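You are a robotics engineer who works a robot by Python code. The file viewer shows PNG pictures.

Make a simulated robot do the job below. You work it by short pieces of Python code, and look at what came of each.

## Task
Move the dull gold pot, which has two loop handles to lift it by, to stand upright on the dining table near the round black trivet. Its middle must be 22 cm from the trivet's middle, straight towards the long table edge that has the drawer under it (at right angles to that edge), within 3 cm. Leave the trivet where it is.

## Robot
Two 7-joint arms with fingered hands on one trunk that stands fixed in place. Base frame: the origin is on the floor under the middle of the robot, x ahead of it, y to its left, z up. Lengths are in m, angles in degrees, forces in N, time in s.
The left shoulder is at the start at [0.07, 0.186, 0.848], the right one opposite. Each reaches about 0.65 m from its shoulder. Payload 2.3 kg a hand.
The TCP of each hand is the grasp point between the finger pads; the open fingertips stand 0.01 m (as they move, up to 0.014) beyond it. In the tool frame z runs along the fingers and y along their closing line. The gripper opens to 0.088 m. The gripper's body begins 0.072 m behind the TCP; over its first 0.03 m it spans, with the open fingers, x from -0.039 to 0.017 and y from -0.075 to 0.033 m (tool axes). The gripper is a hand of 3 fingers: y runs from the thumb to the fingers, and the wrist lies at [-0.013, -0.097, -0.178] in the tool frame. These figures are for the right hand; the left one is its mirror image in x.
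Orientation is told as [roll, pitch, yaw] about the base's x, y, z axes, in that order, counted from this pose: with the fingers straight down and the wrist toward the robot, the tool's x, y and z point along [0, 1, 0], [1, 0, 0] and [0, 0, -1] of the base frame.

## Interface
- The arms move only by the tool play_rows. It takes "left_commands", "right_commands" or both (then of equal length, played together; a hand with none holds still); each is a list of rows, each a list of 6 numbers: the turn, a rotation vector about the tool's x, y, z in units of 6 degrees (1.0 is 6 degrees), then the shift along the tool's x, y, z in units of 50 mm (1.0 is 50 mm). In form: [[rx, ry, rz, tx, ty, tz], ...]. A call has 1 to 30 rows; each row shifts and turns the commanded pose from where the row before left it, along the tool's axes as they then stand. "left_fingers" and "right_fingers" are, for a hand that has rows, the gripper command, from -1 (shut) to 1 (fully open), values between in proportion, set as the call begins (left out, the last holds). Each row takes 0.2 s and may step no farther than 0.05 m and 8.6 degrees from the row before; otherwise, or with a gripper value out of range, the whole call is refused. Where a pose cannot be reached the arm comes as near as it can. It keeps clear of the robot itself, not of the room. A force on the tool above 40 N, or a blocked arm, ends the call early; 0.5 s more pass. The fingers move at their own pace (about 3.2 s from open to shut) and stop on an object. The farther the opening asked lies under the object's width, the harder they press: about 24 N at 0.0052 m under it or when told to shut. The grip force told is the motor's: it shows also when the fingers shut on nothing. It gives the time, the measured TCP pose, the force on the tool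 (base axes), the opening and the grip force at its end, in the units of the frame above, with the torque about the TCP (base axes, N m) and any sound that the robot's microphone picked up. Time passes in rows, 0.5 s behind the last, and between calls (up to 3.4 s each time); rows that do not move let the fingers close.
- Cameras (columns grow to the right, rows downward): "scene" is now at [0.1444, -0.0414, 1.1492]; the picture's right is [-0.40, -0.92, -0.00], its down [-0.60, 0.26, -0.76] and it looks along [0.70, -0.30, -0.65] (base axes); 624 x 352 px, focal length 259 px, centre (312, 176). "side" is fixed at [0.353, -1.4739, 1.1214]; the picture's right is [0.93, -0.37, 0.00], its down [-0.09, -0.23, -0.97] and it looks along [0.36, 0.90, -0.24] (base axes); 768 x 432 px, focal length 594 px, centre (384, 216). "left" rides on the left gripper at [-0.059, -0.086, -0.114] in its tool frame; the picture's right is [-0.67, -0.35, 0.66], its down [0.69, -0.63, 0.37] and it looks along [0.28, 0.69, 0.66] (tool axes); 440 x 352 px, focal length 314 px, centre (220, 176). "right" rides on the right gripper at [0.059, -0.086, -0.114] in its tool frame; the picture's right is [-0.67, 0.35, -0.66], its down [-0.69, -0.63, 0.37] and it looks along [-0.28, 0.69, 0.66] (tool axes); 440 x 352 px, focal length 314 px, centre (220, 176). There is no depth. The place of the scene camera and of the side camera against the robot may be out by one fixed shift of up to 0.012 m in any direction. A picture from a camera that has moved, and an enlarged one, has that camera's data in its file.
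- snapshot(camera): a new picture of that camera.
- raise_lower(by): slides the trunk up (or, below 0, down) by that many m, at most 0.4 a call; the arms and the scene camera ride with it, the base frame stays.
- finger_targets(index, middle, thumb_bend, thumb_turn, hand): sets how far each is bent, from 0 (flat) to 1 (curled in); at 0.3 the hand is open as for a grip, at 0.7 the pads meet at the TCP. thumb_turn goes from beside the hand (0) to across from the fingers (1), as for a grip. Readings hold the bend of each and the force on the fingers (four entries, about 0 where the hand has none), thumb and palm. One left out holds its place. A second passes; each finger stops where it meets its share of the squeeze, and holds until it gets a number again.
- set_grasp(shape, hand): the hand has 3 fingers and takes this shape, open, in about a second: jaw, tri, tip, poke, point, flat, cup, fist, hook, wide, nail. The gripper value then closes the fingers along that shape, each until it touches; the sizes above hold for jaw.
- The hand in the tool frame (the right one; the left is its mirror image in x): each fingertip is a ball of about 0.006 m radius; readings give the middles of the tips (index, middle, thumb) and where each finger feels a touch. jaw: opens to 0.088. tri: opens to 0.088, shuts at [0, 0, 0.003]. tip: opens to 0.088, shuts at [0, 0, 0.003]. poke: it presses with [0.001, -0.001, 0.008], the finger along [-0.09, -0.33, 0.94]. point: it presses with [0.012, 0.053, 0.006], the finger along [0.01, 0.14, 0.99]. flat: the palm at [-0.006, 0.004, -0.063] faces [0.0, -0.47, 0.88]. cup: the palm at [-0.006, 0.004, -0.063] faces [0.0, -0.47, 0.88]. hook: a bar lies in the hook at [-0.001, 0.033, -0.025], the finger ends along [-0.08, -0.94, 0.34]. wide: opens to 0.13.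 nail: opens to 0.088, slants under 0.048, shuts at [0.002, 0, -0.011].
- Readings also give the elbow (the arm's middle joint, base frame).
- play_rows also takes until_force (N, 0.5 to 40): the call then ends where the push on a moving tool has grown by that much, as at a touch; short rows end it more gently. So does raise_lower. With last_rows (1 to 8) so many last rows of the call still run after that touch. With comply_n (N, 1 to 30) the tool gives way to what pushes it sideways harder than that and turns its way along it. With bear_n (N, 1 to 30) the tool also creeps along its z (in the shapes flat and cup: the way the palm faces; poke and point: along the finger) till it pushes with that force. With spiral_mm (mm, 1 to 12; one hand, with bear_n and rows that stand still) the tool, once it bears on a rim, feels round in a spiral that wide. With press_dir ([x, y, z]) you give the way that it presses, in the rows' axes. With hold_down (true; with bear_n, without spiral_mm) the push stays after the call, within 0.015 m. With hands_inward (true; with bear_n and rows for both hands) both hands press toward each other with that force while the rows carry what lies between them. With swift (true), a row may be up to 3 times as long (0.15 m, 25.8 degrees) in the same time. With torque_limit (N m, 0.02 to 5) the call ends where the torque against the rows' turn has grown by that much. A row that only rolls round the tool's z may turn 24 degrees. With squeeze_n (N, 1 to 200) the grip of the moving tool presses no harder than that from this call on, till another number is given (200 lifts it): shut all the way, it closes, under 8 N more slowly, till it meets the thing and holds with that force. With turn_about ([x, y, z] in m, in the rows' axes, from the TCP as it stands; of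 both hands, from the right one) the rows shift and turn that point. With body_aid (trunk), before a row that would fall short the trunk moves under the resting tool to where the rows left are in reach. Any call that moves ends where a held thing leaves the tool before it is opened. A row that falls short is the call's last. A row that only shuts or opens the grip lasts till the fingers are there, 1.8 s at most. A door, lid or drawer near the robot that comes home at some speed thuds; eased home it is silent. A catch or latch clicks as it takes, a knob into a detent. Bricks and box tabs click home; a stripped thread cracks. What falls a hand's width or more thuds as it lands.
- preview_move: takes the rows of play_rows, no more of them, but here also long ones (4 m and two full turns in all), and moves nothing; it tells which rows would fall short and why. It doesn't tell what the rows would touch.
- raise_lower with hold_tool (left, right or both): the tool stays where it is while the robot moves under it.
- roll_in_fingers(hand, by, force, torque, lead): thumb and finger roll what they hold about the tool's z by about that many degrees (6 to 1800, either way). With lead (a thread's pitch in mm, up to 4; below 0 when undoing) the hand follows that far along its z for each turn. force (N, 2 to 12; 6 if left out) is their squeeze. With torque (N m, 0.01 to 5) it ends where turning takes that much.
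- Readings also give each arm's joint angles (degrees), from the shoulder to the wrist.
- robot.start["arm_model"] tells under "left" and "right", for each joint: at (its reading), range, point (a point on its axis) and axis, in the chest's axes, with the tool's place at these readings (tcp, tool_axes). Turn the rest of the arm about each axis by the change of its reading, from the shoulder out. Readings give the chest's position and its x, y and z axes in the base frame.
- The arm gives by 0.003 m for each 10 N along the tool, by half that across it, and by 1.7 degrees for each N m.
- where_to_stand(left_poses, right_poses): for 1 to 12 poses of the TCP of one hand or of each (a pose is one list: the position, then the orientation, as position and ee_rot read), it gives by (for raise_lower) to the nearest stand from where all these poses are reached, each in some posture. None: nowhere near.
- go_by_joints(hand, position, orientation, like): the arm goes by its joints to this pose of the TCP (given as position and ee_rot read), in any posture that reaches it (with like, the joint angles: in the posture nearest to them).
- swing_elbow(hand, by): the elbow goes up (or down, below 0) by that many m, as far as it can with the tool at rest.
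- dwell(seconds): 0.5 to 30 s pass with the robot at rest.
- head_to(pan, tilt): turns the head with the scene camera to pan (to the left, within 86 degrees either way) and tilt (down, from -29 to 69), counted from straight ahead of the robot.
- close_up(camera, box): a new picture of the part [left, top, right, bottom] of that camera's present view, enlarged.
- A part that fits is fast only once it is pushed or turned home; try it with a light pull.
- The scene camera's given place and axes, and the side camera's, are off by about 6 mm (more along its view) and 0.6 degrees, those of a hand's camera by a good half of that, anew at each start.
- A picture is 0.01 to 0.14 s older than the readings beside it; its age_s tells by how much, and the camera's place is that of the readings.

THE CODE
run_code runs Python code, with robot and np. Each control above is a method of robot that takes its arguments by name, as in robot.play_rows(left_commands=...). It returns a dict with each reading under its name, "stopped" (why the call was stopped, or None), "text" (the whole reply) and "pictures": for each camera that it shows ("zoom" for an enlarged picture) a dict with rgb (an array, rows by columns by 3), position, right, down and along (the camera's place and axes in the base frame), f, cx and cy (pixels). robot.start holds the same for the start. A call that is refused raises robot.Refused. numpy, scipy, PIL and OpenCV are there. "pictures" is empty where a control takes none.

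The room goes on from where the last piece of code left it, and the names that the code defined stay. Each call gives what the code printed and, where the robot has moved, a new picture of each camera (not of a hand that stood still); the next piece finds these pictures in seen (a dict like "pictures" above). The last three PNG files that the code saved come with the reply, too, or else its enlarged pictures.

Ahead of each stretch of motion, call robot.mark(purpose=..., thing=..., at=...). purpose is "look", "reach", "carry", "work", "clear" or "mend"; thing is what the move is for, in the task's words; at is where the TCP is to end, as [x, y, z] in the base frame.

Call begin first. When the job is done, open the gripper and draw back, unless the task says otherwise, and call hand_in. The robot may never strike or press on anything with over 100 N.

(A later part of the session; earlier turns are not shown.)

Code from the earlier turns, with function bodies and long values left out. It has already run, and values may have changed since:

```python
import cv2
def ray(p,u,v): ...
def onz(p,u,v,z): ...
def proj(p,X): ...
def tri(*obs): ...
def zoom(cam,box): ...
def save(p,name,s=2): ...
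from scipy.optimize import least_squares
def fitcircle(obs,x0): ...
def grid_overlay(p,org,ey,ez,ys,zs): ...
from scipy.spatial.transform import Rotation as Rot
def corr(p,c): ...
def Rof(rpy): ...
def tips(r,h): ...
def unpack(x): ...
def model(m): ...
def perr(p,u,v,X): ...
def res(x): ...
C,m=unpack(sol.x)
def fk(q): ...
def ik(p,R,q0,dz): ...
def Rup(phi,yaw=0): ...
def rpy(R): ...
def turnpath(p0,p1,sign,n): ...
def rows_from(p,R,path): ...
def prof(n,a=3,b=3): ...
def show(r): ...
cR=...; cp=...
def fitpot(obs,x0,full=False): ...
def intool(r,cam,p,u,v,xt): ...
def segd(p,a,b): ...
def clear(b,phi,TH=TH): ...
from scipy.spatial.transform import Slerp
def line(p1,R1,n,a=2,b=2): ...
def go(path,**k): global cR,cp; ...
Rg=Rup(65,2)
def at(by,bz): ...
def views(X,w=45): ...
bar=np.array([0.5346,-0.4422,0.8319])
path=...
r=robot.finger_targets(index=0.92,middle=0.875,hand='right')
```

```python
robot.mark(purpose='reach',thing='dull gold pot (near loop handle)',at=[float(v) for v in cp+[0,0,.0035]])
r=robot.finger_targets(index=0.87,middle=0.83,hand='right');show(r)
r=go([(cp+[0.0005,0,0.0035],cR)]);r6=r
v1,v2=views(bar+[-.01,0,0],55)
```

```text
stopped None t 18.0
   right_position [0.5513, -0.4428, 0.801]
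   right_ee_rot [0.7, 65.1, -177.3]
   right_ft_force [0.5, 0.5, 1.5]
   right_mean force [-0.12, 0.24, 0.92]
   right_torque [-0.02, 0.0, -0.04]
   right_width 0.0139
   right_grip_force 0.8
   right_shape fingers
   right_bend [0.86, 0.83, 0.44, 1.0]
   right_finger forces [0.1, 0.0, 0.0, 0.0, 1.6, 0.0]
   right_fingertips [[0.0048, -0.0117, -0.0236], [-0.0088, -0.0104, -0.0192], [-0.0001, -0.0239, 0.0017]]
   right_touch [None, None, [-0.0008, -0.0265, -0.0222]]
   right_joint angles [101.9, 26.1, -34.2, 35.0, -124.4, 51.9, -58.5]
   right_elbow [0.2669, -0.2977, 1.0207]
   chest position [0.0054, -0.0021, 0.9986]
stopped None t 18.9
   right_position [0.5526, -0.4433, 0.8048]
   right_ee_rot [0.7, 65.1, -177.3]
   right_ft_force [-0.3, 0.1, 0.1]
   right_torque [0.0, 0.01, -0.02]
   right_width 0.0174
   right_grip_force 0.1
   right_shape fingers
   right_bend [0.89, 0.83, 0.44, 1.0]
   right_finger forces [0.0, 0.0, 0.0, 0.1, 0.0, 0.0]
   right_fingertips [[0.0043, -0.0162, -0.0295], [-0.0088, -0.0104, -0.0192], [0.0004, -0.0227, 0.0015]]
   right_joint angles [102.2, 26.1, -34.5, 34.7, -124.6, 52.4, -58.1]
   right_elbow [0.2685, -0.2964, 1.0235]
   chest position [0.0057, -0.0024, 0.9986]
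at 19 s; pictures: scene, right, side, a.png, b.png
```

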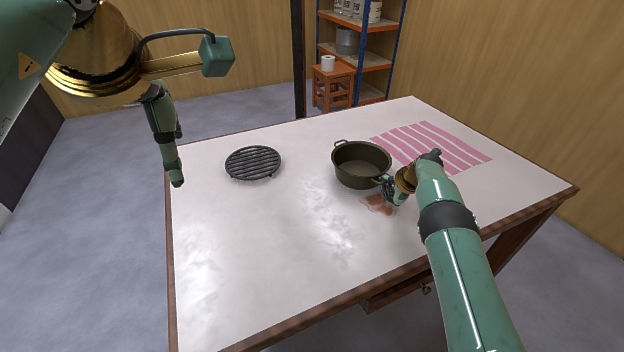

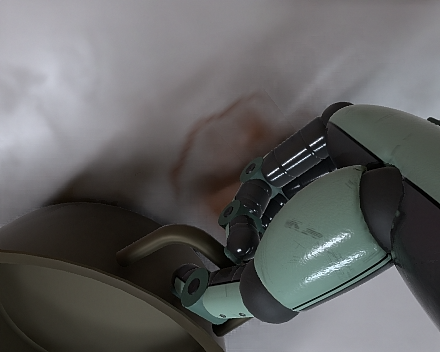

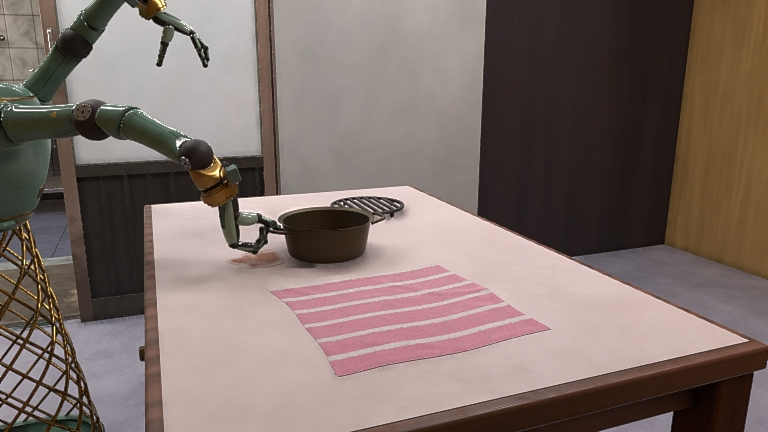

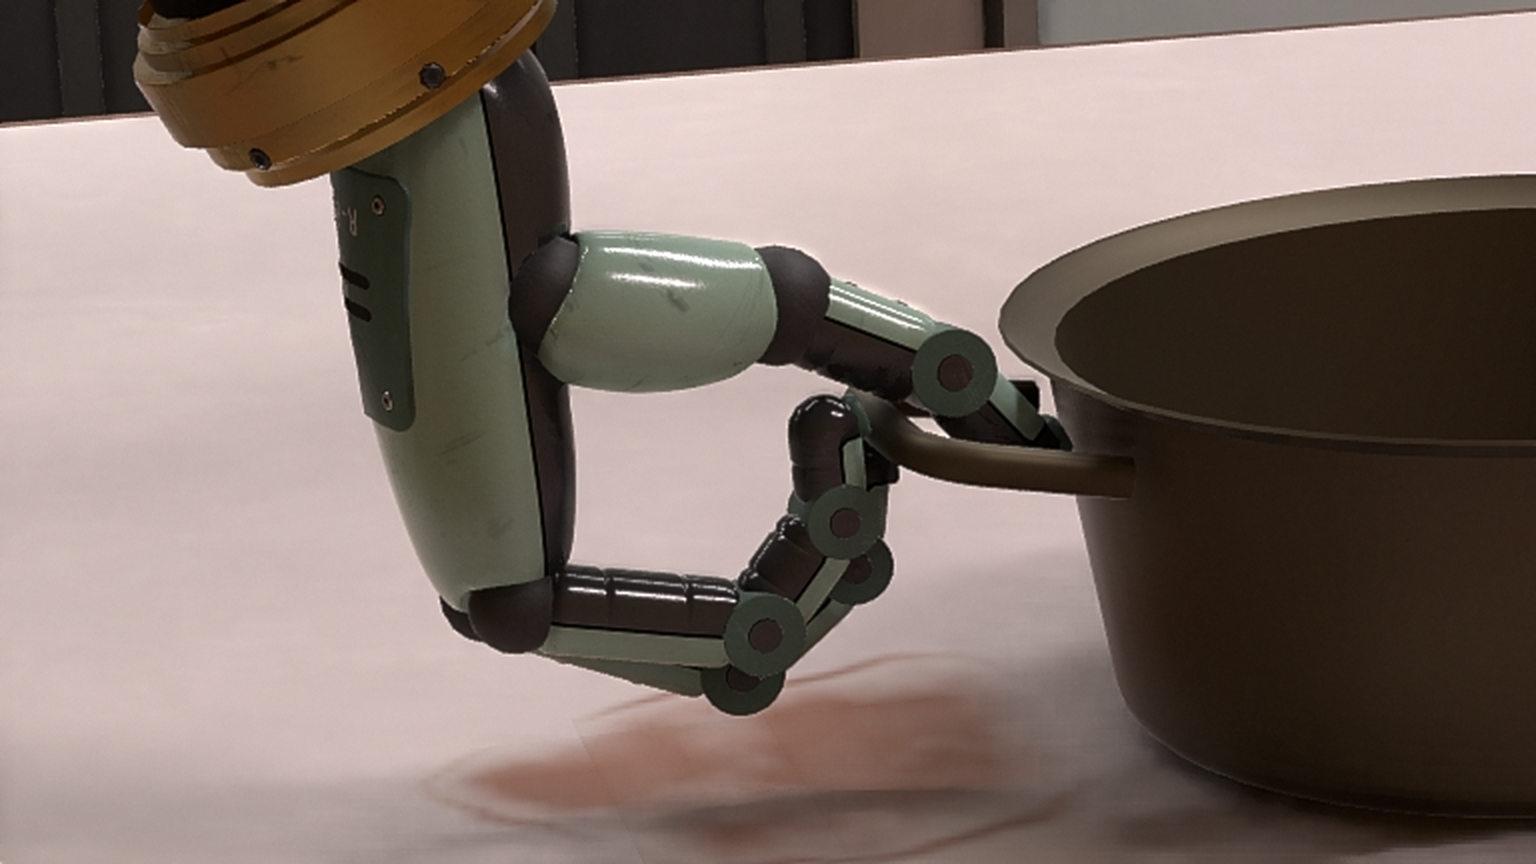

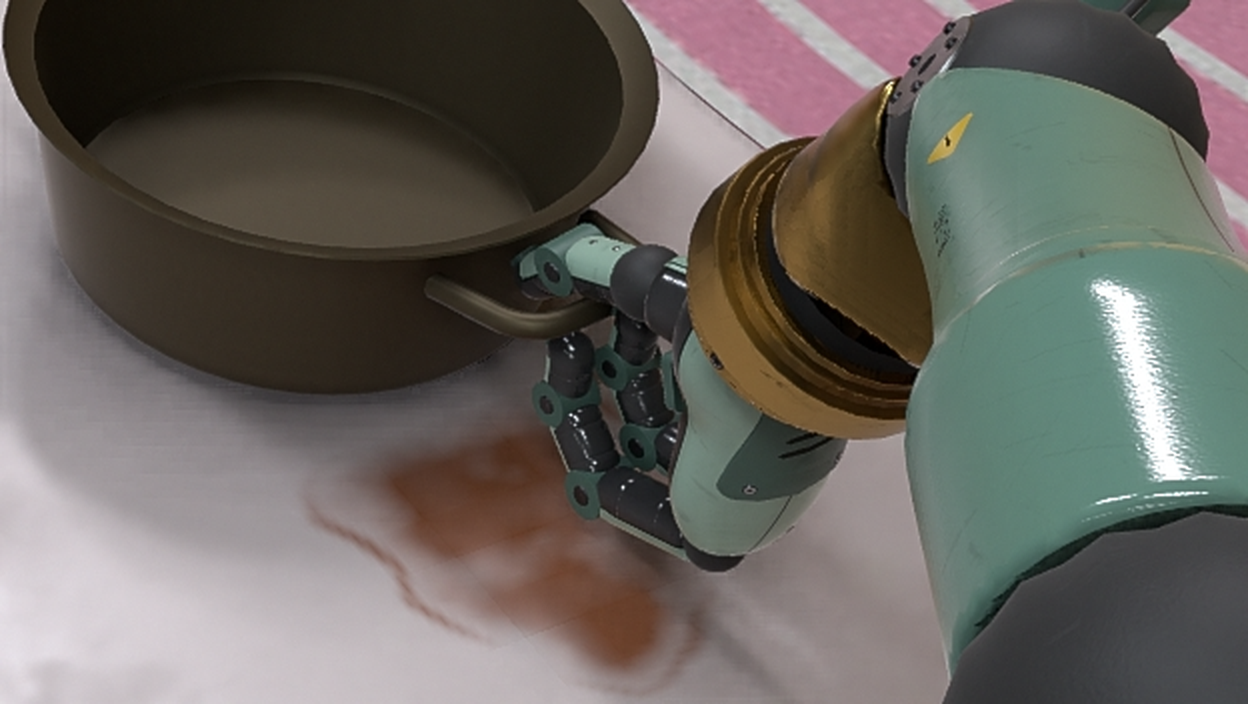

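```python
tgt=cp+[-0.009,0,-0.001]
robot.mark(purpose='mend',thing='dull gold pot (near loop handle)',at=[float(v) for v in tgt])
r=go(line(tgt,cR,2,0,0))
r=robot.finger_targets(index=0.78,middle=0.79,hand='right');show(r);r7=r
v1,v2=views(bar+[-.01,0,0],55)
```

```text
stopped None t 19.8
   right_position [0.5432, -0.4418, 0.8045]
   right_ee_rot [0.7, 65.1, -177.3]
   right_ft_force [0.5, 0.1, 0.9]
   right_torque [-0.01, -0.01, 0.02]
   right_width 0.0156
   right_grip_force 1.0
   right_shape fingers
   right_bend [0.87, 0.83, 0.44, 1.0]
   right_finger forces [0.0, 0.0, 0.0, 0.0, 1.5, 0.0]
   right_fingertips [[0.0029, -0.0142, -0.0276], [-0.0088, -0.0104, -0.0192], [-0.0002, -0.0242, 0.0022]]
   right_touch [None, None, [-0.0012, -0.0245, -0.0177]]
   right_joint angles [106.6, 24.9, -34.1, 43.9, -123.8, 49.0, -63.4]
   right_elbow [0.2707, -0.2948, 1.0372]
   chest position [0.0055, -0.0023, 0.9986]
stopped None t 21.8
   right_position [0.5416, -0.4422, 0.8042]
   right_ee_rot [0.7, 65.0, -177.3]
   right_ft_force [0.2, 0.3, 1.4]
   right_mean force [0.69, 0.23, 1.27]
   right_torque [-0.01, 0.01, -0.02]
   right_width 0.0047
   right_grip_force 0.6
   right_shape fingers
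   right_bend [0.78, 0.79, 0.6, 1.0]
   right_finger forces [0.0, 0.1, 0.1, 0.0, 1.4, 0.1]
   right_fingertips [[0.0043, -0.0076, -0.0078], [-0.0088, -0.0072, -0.0112], [-0.0002, -0.0242, 0.0022]]
   right_touch [None, None, [-0.0001, -0.0248, -0.0188]]
   right_joint angles [107.2, 24.7, -34.1, 45.1, -123.7, 48.7, -63.9]
   right_elbow [0.2693, -0.2924, 1.04]
   chest position [0.0058, -0.0023, 0.9986]
at 22 s; pictures: scene, right, side, a.png, b.png
```

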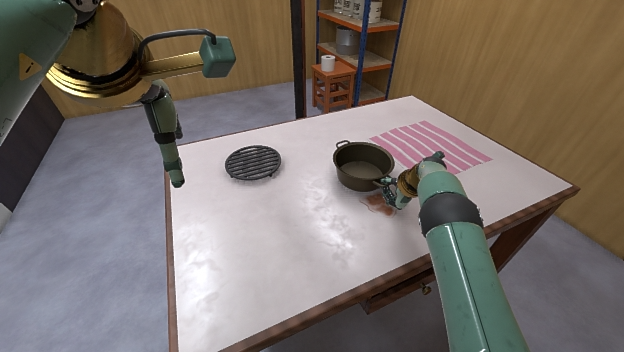

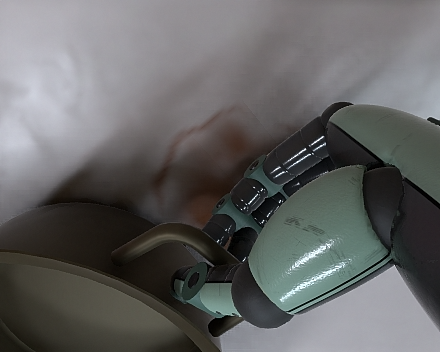

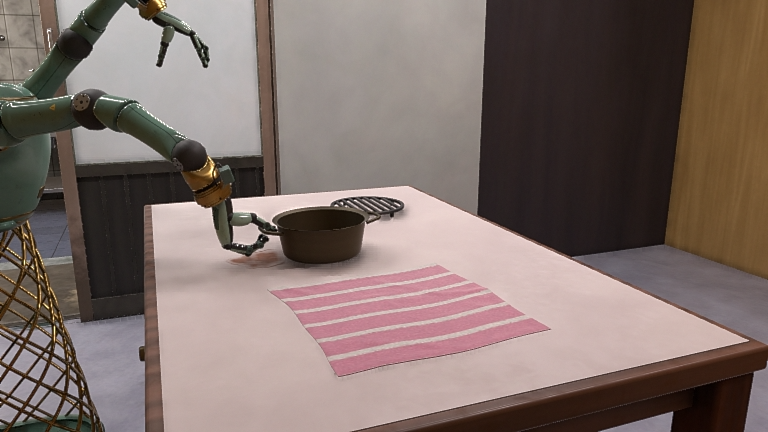

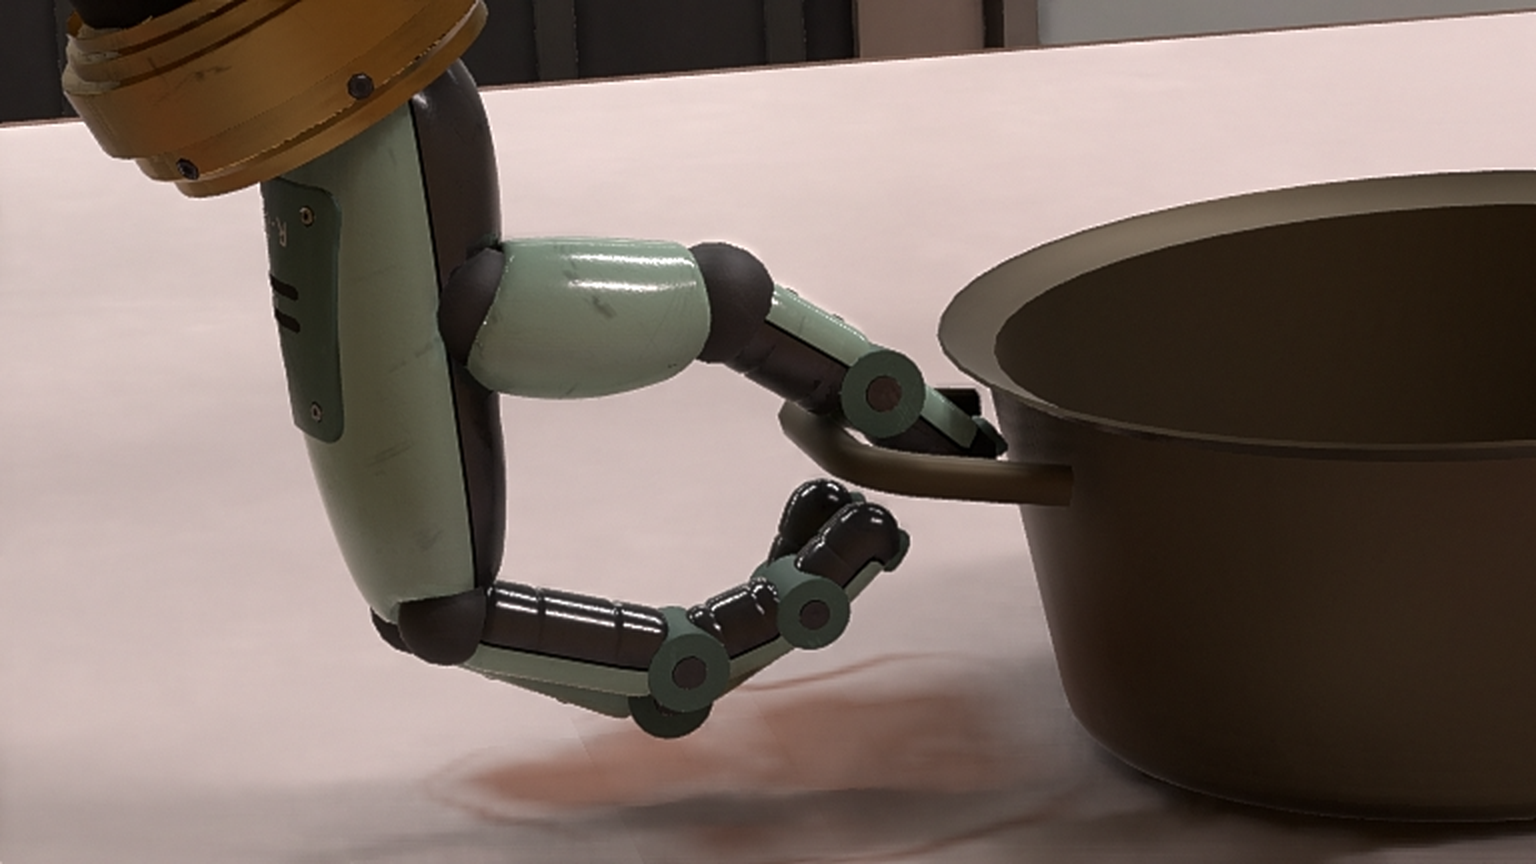

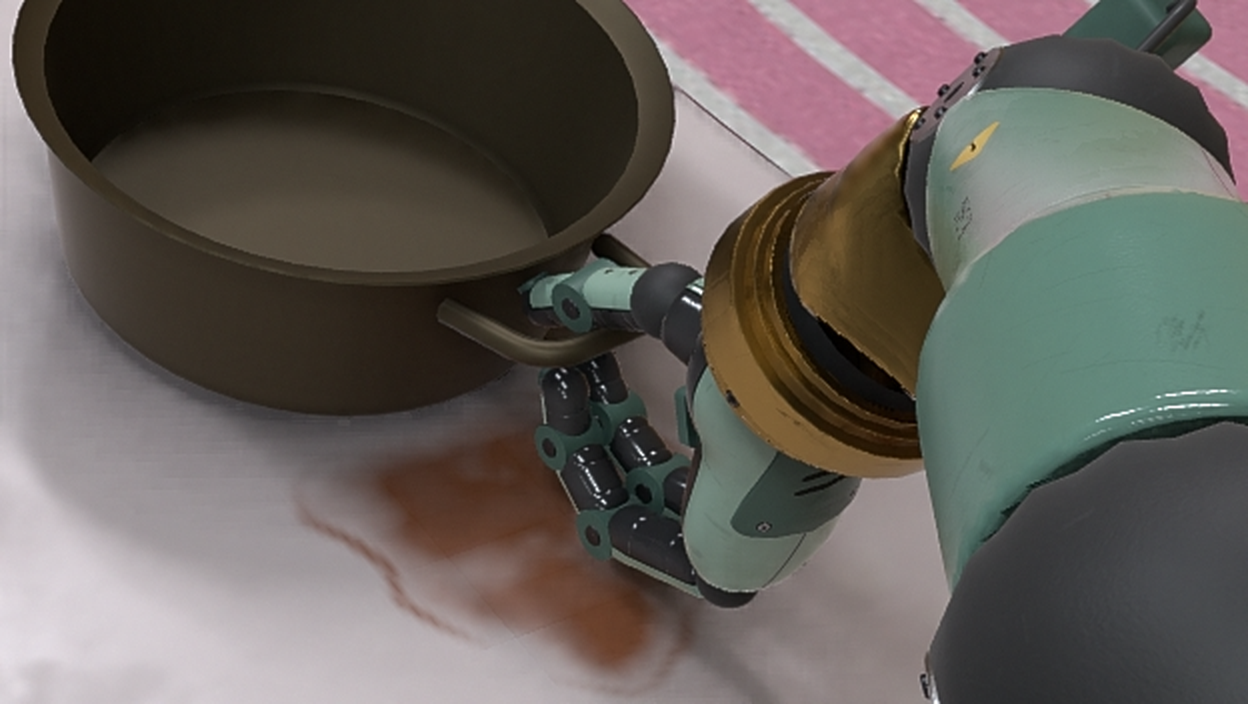

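```python
A,B=corr(v1,C['side']),corr(v2,C['scene'])
rl=tri((A,978/2,407/2),(B,444/2,309/2));rr=tri((A,1071/2,486/2),(B,602/2,243/2));cl=tri((A,800/2,406/2),(B,553/2,356/2));print(rl,rr,cl)
bar=np.array([0.5308,-0.4424,0.8319])
print('bar in tool now',Rof(r7['right_ee_rot']).T@(bar-np.array(r7['right_position'])),cp)
tgt=at(-14.5,-23);print(tgt)
robot.mark(purpose='reach',thing='dull gold pot (near loop handle)',at=[float(v) for v in at(-14.5,-28)])
r=go(line(tgt,Rg,2,0,0))
r=robot.finger_targets(thumb_bend=0.62,hand='right');show(r);r8=r
v1,v2=views(bar+[-.006,0,0],55)
```

```text
(array([ 0.5628, -0.4159,  0.8258]), [0.0004, 0.0004]) (array([ 0.567 , -0.4683,  0.826 ]), [0.0002, 0.0002]) (array([ 0.5321, -0.4261,  0.8315]), [0.0004, 0.0004])
bar in tool now [-4.63769121e-05 -2.05415338e-02 -2.14944932e-02] [ 0.54215615 -0.44213961  0.80374553]
[ 0.5455256  -0.44238608  0.80903832]
stopped None t 22.8
   right_position [0.5448, -0.4437, 0.8112]
   right_ee_rot [0.7, 65.1, -177.3]
   right_ft_force [-0.5, 0.4, 0.1]
   right_torque [0.0, 0.02, -0.02]
   right_width 0.0035
   right_grip_force 0.4
   right_shape fingers
   right_bend [0.78, 0.79, 0.6, 1.0]
   right_finger forces [0.0, 0.0, 0.0, 0.1, 0.4, 0.0]
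   right_fingertips [[0.0043, -0.0076, -0.0078], [-0.0088, -0.0072, -0.0112], [0.0001, -0.0224, 0.0021]]
   right_touch [None, None, [-0.0012, -0.0282, 0.0042]]
   right_joint angles [106.8, 24.8, -34.9, 42.5, -124.2, 50.3, -62.0]
   right_elbow [0.2686, -0.2947, 1.0406]
   chest position [0.0056, -0.0025, 0.9986]
stopped None t 24.1
   right_position [0.5453, -0.4434, 0.8112]
   right_ee_rot [0.7, 65.1, -177.3]
   right_ft_force [0.1, 1.2, 0.8]
   right_mean force [0.37, 0.15, 0.36]
   right_torque [0.0, -0.01, -0.01]
   right_width 0.0004
   right_grip_force 0.3
   right_shape fingers
   right_bend [0.78, 0.79, 0.61, 1.0]
   right_finger forces [0.0, 0.0, 0.0, 0.0, 0.2, 0.1]
   right_fingertips [[0.0043, -0.0076, -0.0078], [-0.0088, -0.0072, -0.0112], [0.0015, -0.0176, 0.0034]]
   right_joint angles [106.7, 24.8, -34.9, 42.3, -124.2, 50.4, -61.9]
   right_elbow [0.2686, -0.2947, 1.0406]
   chest position [0.0057, -0.0025, 0.9986]
at 24 s; pictures: scene, right, side, a.png, b.png
```

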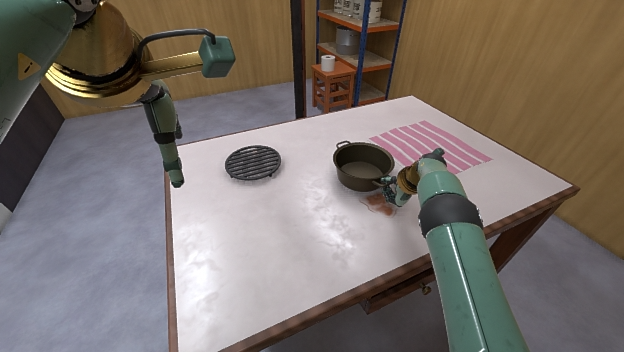

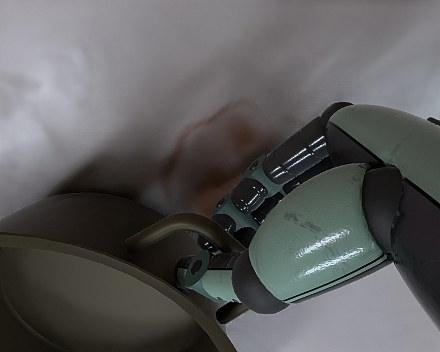

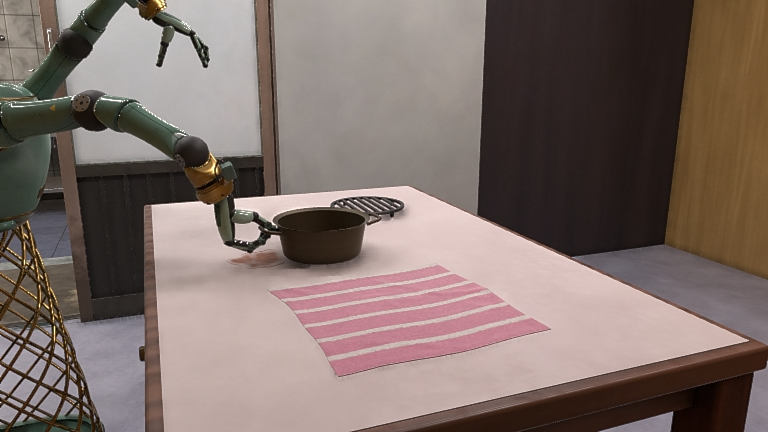

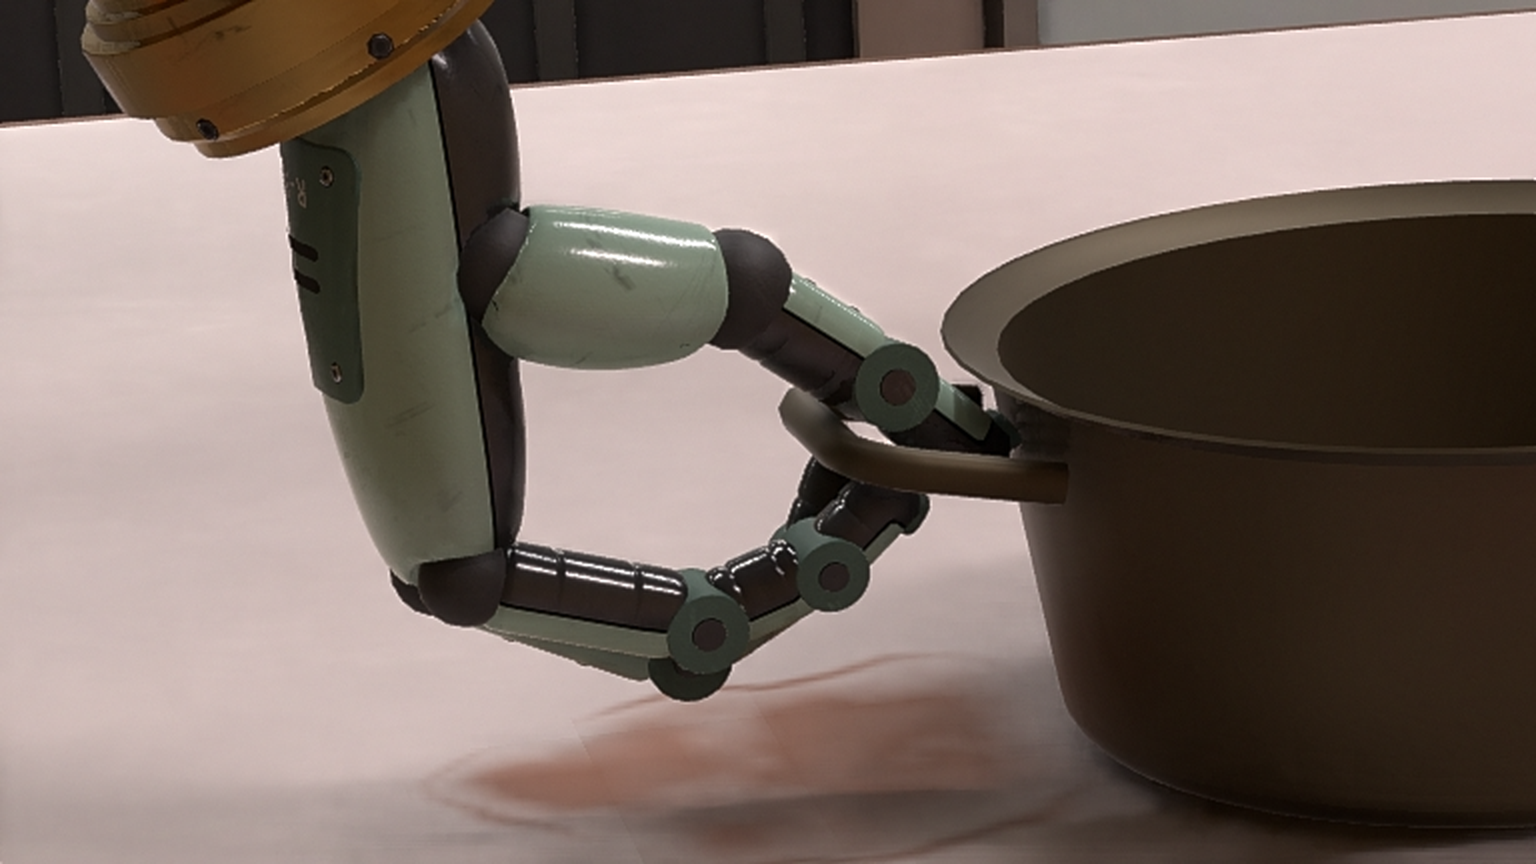

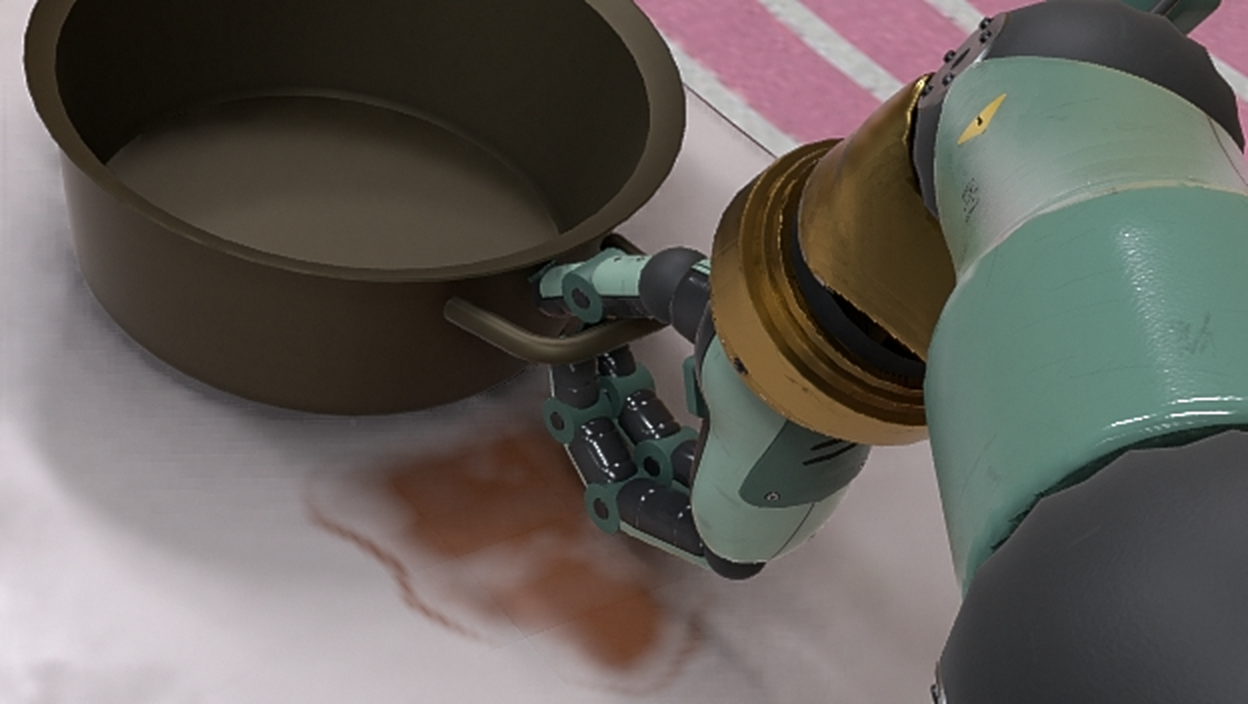

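```python
bar=np.array([0.5300,-0.4438,0.8319])
tgt=at(-14.3,-27);print(tgt)
r=go([(tgt,Rg)])
r=robot.finger_targets(index=0.87,middle=0.86,thumb_bend=0.67,hand='right');show(r);r9=r
v1,v2=views(bar+[-.005,0,0],55)
```

```text
[ 0.54843309 -0.44365661  0.80752911]
stopped None t 24.8
   right_position [0.5472, -0.4445, 0.8083]
   right_ee_rot [0.7, 65.1, -177.2]
   right_ft_force [0.6, 0.4, 1.6]
   right_torque [-0.02, 0.03, -0.02]
   right_width 0.0002
   right_grip_force 0.4
   right_shape fingers
   right_bend [0.78, 0.79, 0.63, 1.0]
   right_finger forces [0.1, 0.0, 0.0, 0.0, 1.5, 0.1]
   right_fingertips [[0.0043, -0.0076, -0.0078], [-0.0088, -0.0072, -0.0112], [0.0006, -0.016, 0.0033]]
   right_touch [None, None, [0.0008, -0.0187, -0.0219]]
   right_joint angles [104.7, 25.5, -34.9, 38.7, -124.3, 51.5, -60.2]
   right_elbow [0.271, -0.2972, 1.0291]
   chest position [0.0055, -0.0022, 0.9986]
stopped None t 26.1
   right_position [0.5484, -0.4451, 0.8083]
   right_ee_rot [0.7, 64.9, -177.4]
   right_ft_force [-1.0, -0.7, -1.8]
   right_mean force [0.55, -0.23, 1.03]
   right_torque [0.0, 0.12, -0.03]
   right_width 0.0012
   right_grip_force 5.9
   right_shape fingers
   right_bend [0.8, 0.84, 0.43, 1.0]
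   right_finger forces [0.0, 0.0, 0.0, 0.0, 10.8, 0.0]
   right_fingertips [[0.0048, -0.0068, -0.0126], [-0.0083, -0.0109, -0.021], [0.0001, -0.01, 0.0039]]
   right_touch [None, None, [-0.0011, -0.0108, 0.0001]]
   right_joint angles [104.7, 25.5, -35.0, 38.8, -124.4, 51.6, -60.2]
   right_elbow [0.271, -0.2972, 1.0291]
   chest position [0.0058, -0.0024, 0.9986]
at 26 s; pictures: scene, right, side, a.png, b.png
```

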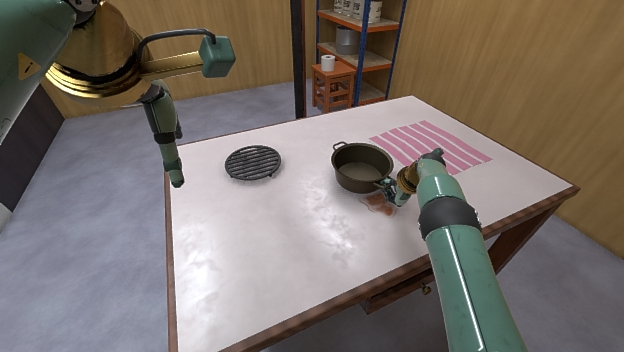

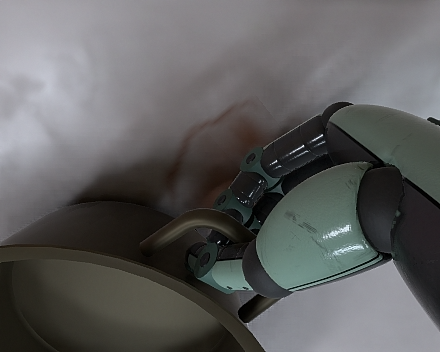

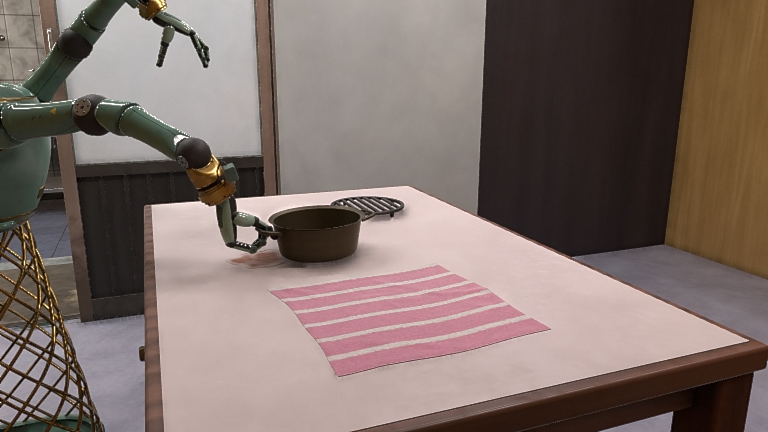

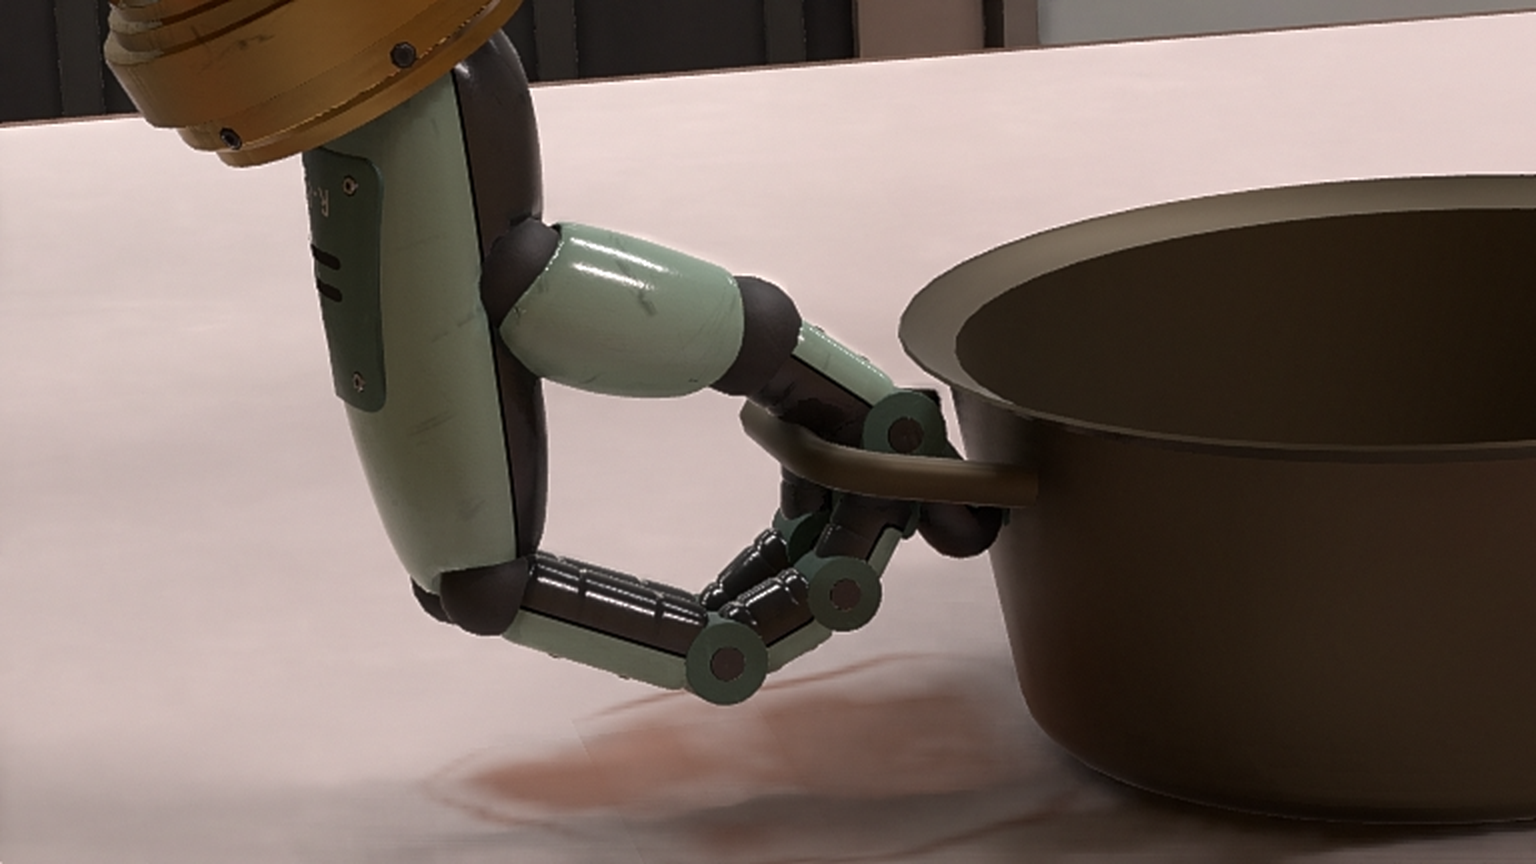

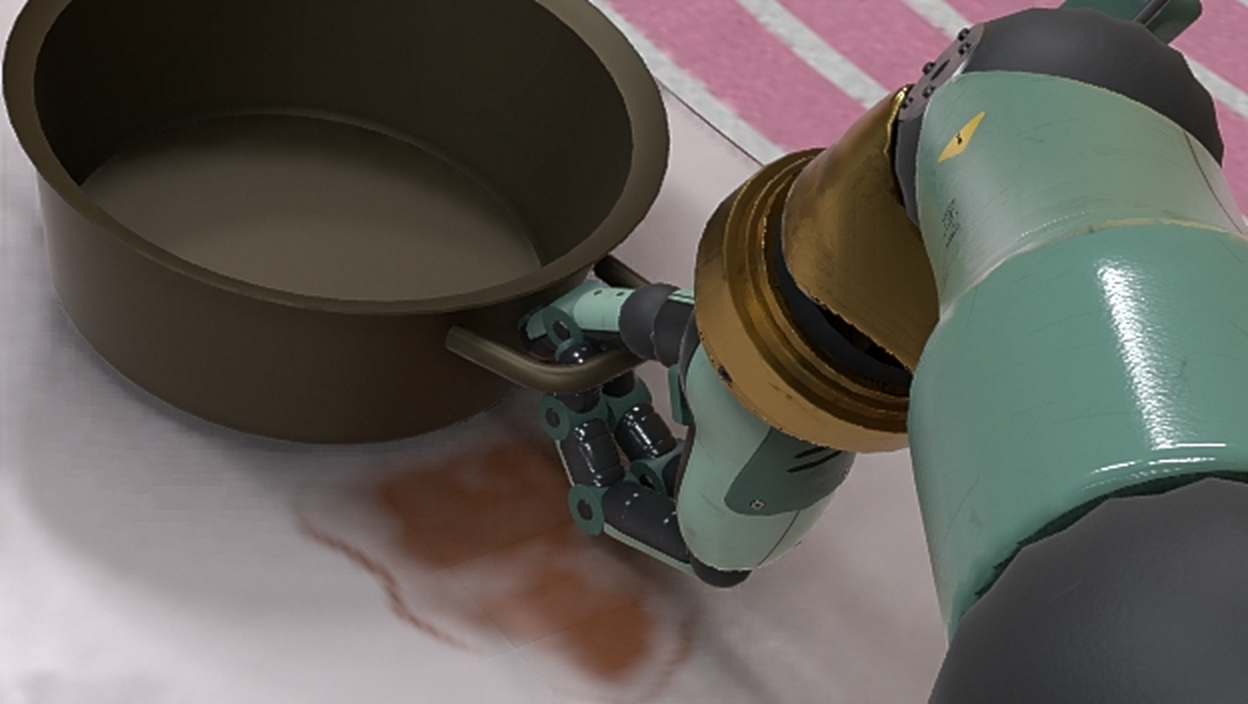

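```python
robot.mark(purpose='carry',thing='dull gold pot',at=[0.528,-0.16,0.808])
r=go(line(cp+[-0.004,0.004,0.025],cR,6));r10=r
v1,v2=views(np.array([0.59,-0.435,0.83]),100)
```

```text
stopped None t 28.0
   right_position [0.5434, -0.4399, 0.8323]
   right_ee_rot [0.2, 65.2, -177.9]
   right_ft_force [0.1, 0.4, -2.0]
   right_torque [-0.02, 0.12, 0.0]
   right_width 0.0094
   right_grip_force 10.4
   right_shape fingers
   right_bend [0.86, 0.85, 0.56, 1.0]
   right_finger forces [12.0, 0.0, 0.0, 0.0, 8.1, 0.0]
   right_fingertips [[0.0038, -0.0128, -0.0242], [-0.0083, -0.0118, -0.0235], [-0.0032, -0.0108, -0.0008]]
   right_touch [[0.0021, -0.0154, -0.0252], None, [-0.0069, -0.0093, 0.0066]]
   right_joint angles [111.7, 23.2, -36.9, 46.2, -124.9, 51.7, -61.8]
   right_elbow [0.2672, -0.2867, 1.0584]
   chest position [0.0063, -0.003, 0.9991]
at 28 s; pictures: scene, right, side, a.png, b.png
```

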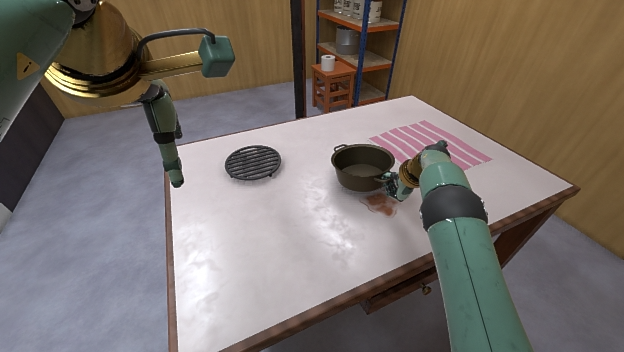

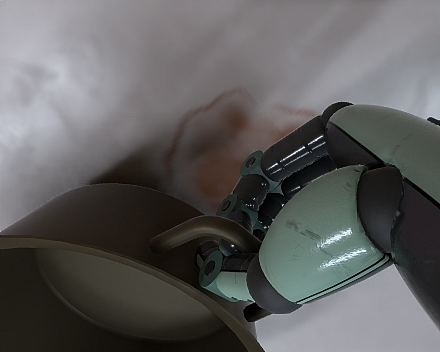

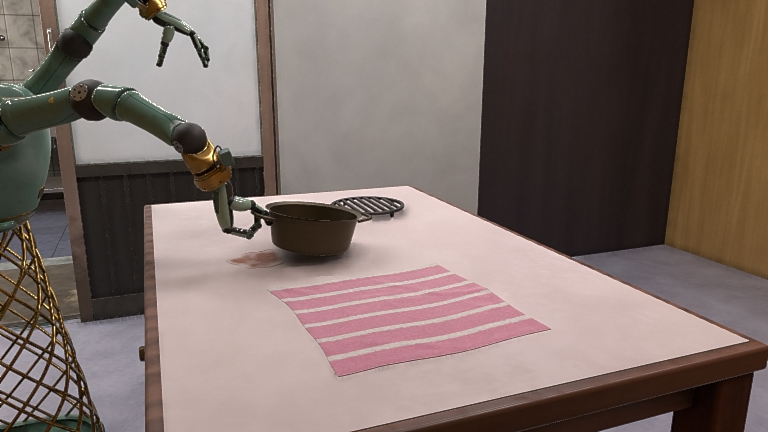

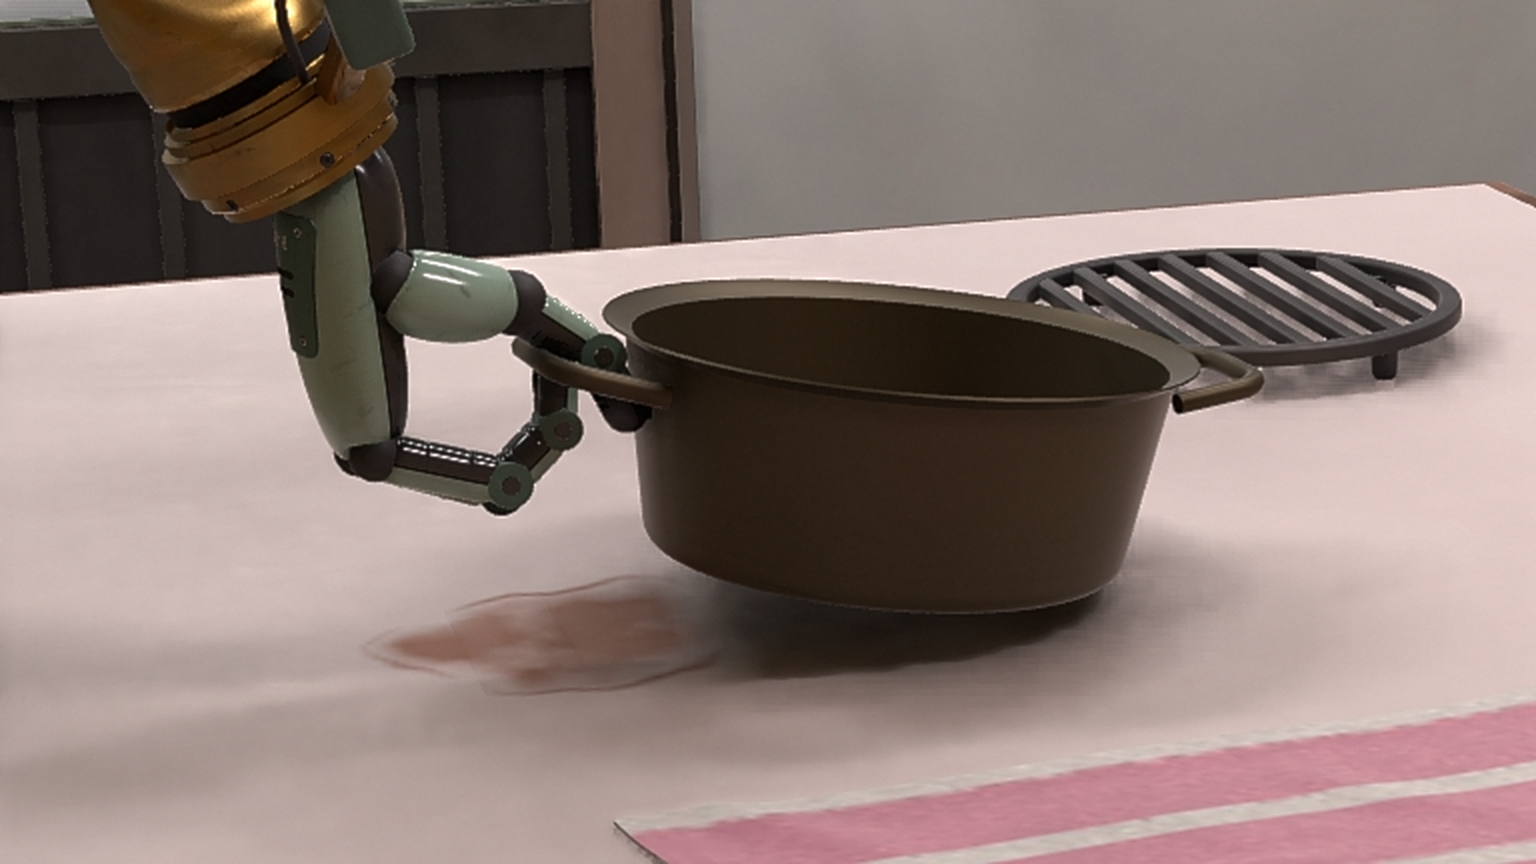

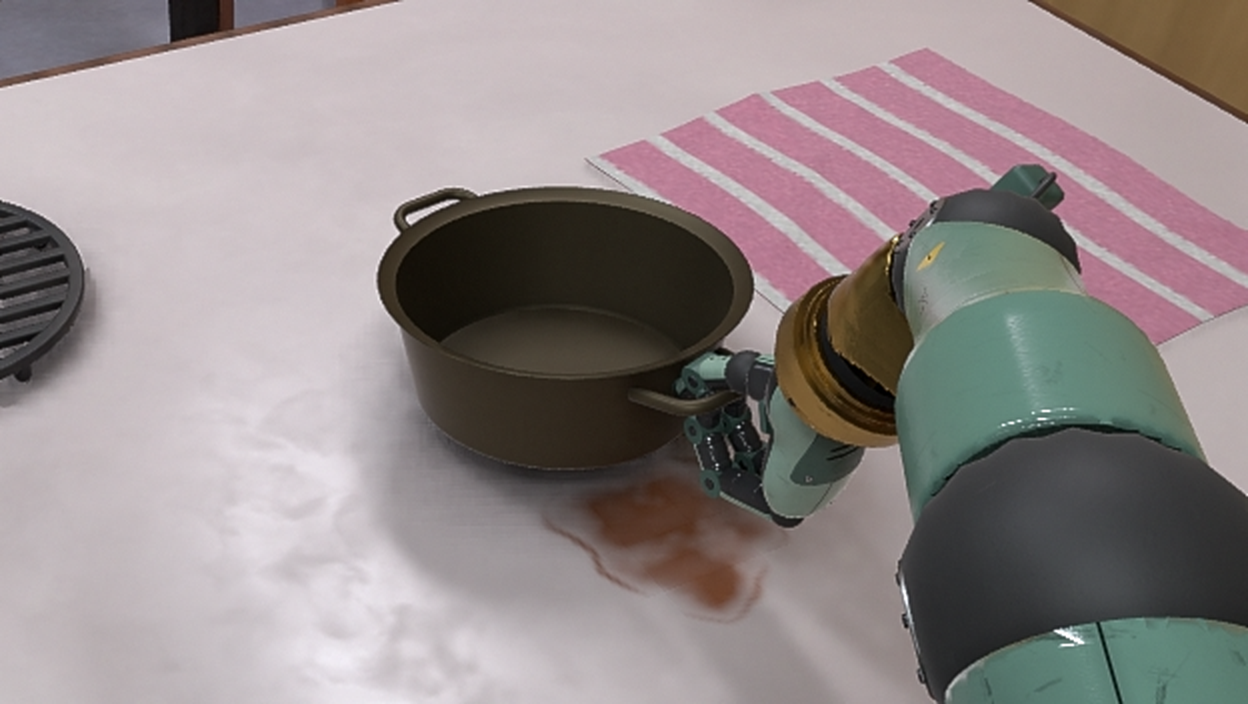

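```python
def fitpot2(obs,rims,x0):
    loc=model({**m,'px':0,'py':0,'pyaw':0})
    def f(x):
        Q=Rot.from_euler('xyz',x[3:]).as_matrix();o=[]
        for c,p,u,v,k in obs: o+=list(perr(corr(p,C[c]),u/2,v/2,x[:3]+Q@(loc[k]-[0,0,m['tz']])))
        for c,p,pts in rims:
            q=corr(p,C[c]);a=np.linspace(0,2*np.pi,3000)
            X=x[:3]+np.stack([m['rr']*np.cos(a),m['rr']*np.sin(a),a*0+m['rz']-m['tz']],1)@Q.T;U=proj(q,X)
            for u,v in pts: o.append(np.min(np.linalg.norm(U-[u/2,v/2],axis=1))/q['f']*((x[:3]-q['position'])@q['along']))
        return np.array(o)*1000
    s=least_squares(f,x0,diff_step=None,x_scale=[.01]*3+[.1]*3);return s.x,s.fun.round(1)
x,e=fitpot2([('side',v1,670,398,'nrr'),('side',v1,1177,403,'frr'),('side',v1,1254,380,'fcr'),('side',v1,524,346,'ncl'),('scene',v2,632,394,'nrl'),('scene',v2,684,410,'ncl'),('scene',v2,401,212,'fcl'),('scene',v2,452,192,'fcr')],
 [('side',v1,[(602,312),(650,287),(770,279),(900,285),(1050,307),(1200,368),(1130,400),(1000,405),(850,392),(700,362)]),('scene',v2,[(377,281),(420,218),(560,186),(680,208),(753,287),(715,341),(570,378),(440,350)])],[.63,-.42,.785,0,.13,.15])
Q=Rot.from_euler('xyz',x[3:]).as_matrix();print(x[:3],np.degrees(x[3:]),e);print('tilt',np.degrees(np.arccos(Q[2,2])),'lowest',x[2]-0.069*np.sqrt(1-Q[2,2]**2)-m['tz'])
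xp=x
```

```text
[ 0.62626396 -0.42417565  0.78538724] [-0.16254463  7.43078024  5.81699494] [-0.2  0.2  0.1  0.7  2.2  0.6 -1.3 -0.9 -1.8 -0.5  3.7  0.1 -1.2 -0.7
  1.3 -0.3  0.4  0.   0.3  0.1  0.3  0.3  0.5  0.7  0.3  0.3  1.1  0.2
  0.6  0.9  0.3  0.8  0.1  1.1]
tilt 7.432547841331865 lowest 0.0043793647920453704
at 28 s; pictures: none, as the robot has not moved
```

```python
def circ_overlay(p,cam,cs):
    im=cv2.resize(p['rgb'],None,fx=2,fy=2,interpolation=cv2.INTER_CUBIC);q=corr(p,C[cam])
    for (cx,cy,cz,rad),col in cs:
        for a in np.linspace(0,2*np.pi,48,endpoint=False):
            u,v=proj(q,[cx+rad*np.cos(a),cy+rad*np.sin(a),cz])*2;cv2.circle(im,(int(u),int(v)),2,col,-1)
    return im
TR=((m['qx'],m['qy'],m['qz'],m['qr']),(255,0,0))
save(circ_overlay(zoom('scene',[205,135,300,190]),'scene',[TR]),'a.png',1)
save(circ_overlay(zoom('left',[255,20,385,125]),'left',[TR]),'b.png',1)
goal=np.array([m['qx'],m['qy'],m['tz']])-0.22*np.array([np.cos(m['tyaw']),np.sin(m['tyaw']),0]);print(goal)
Qf=Rot.from_euler('z',xp[5]).as_matrix()
relp=Q.T@(cp-xp[:3]);relR=Q.T@cR
sl=Slerp([0,1],Rot.from_matrix([Q,Qf]))
n=22;s=prof(n,5,5);path=[]
sm=lambda t:(lambda u:u*u*(3-2*u))(np.clip(t,0,1))
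for i in range(n):
    k=(i+1)
    c=xp[:3]+(goal-xp[:3])*s[i]
    c[2]=xp[2]+(m['tz']+.04-xp[2])*sm(k/6)-0.026*sm((k-15)/7)
    Qi=sl(sm(k/6)).as_matrix();path.append((c+Qi@relp,Qi@relR))
print(path[-1][0],robot.preview_move(right_commands=rows_from(cp,cR,path+[(path[-1][0]-[0,0,.016],path[-1][1])]))['text'])
```

```text
[ 0.61934978 -0.14972652  0.77208211]
[ 0.53215716 -0.16585638  0.82207629] every row is in reach
right fingertips at the last pose, as now bent (base frame): [[0.512, -0.172, 0.825], [0.512, -0.159, 0.823], [0.533, -0.164, 0.816]]
at 28 s; pictures: scene, side, a.png, b.png
```

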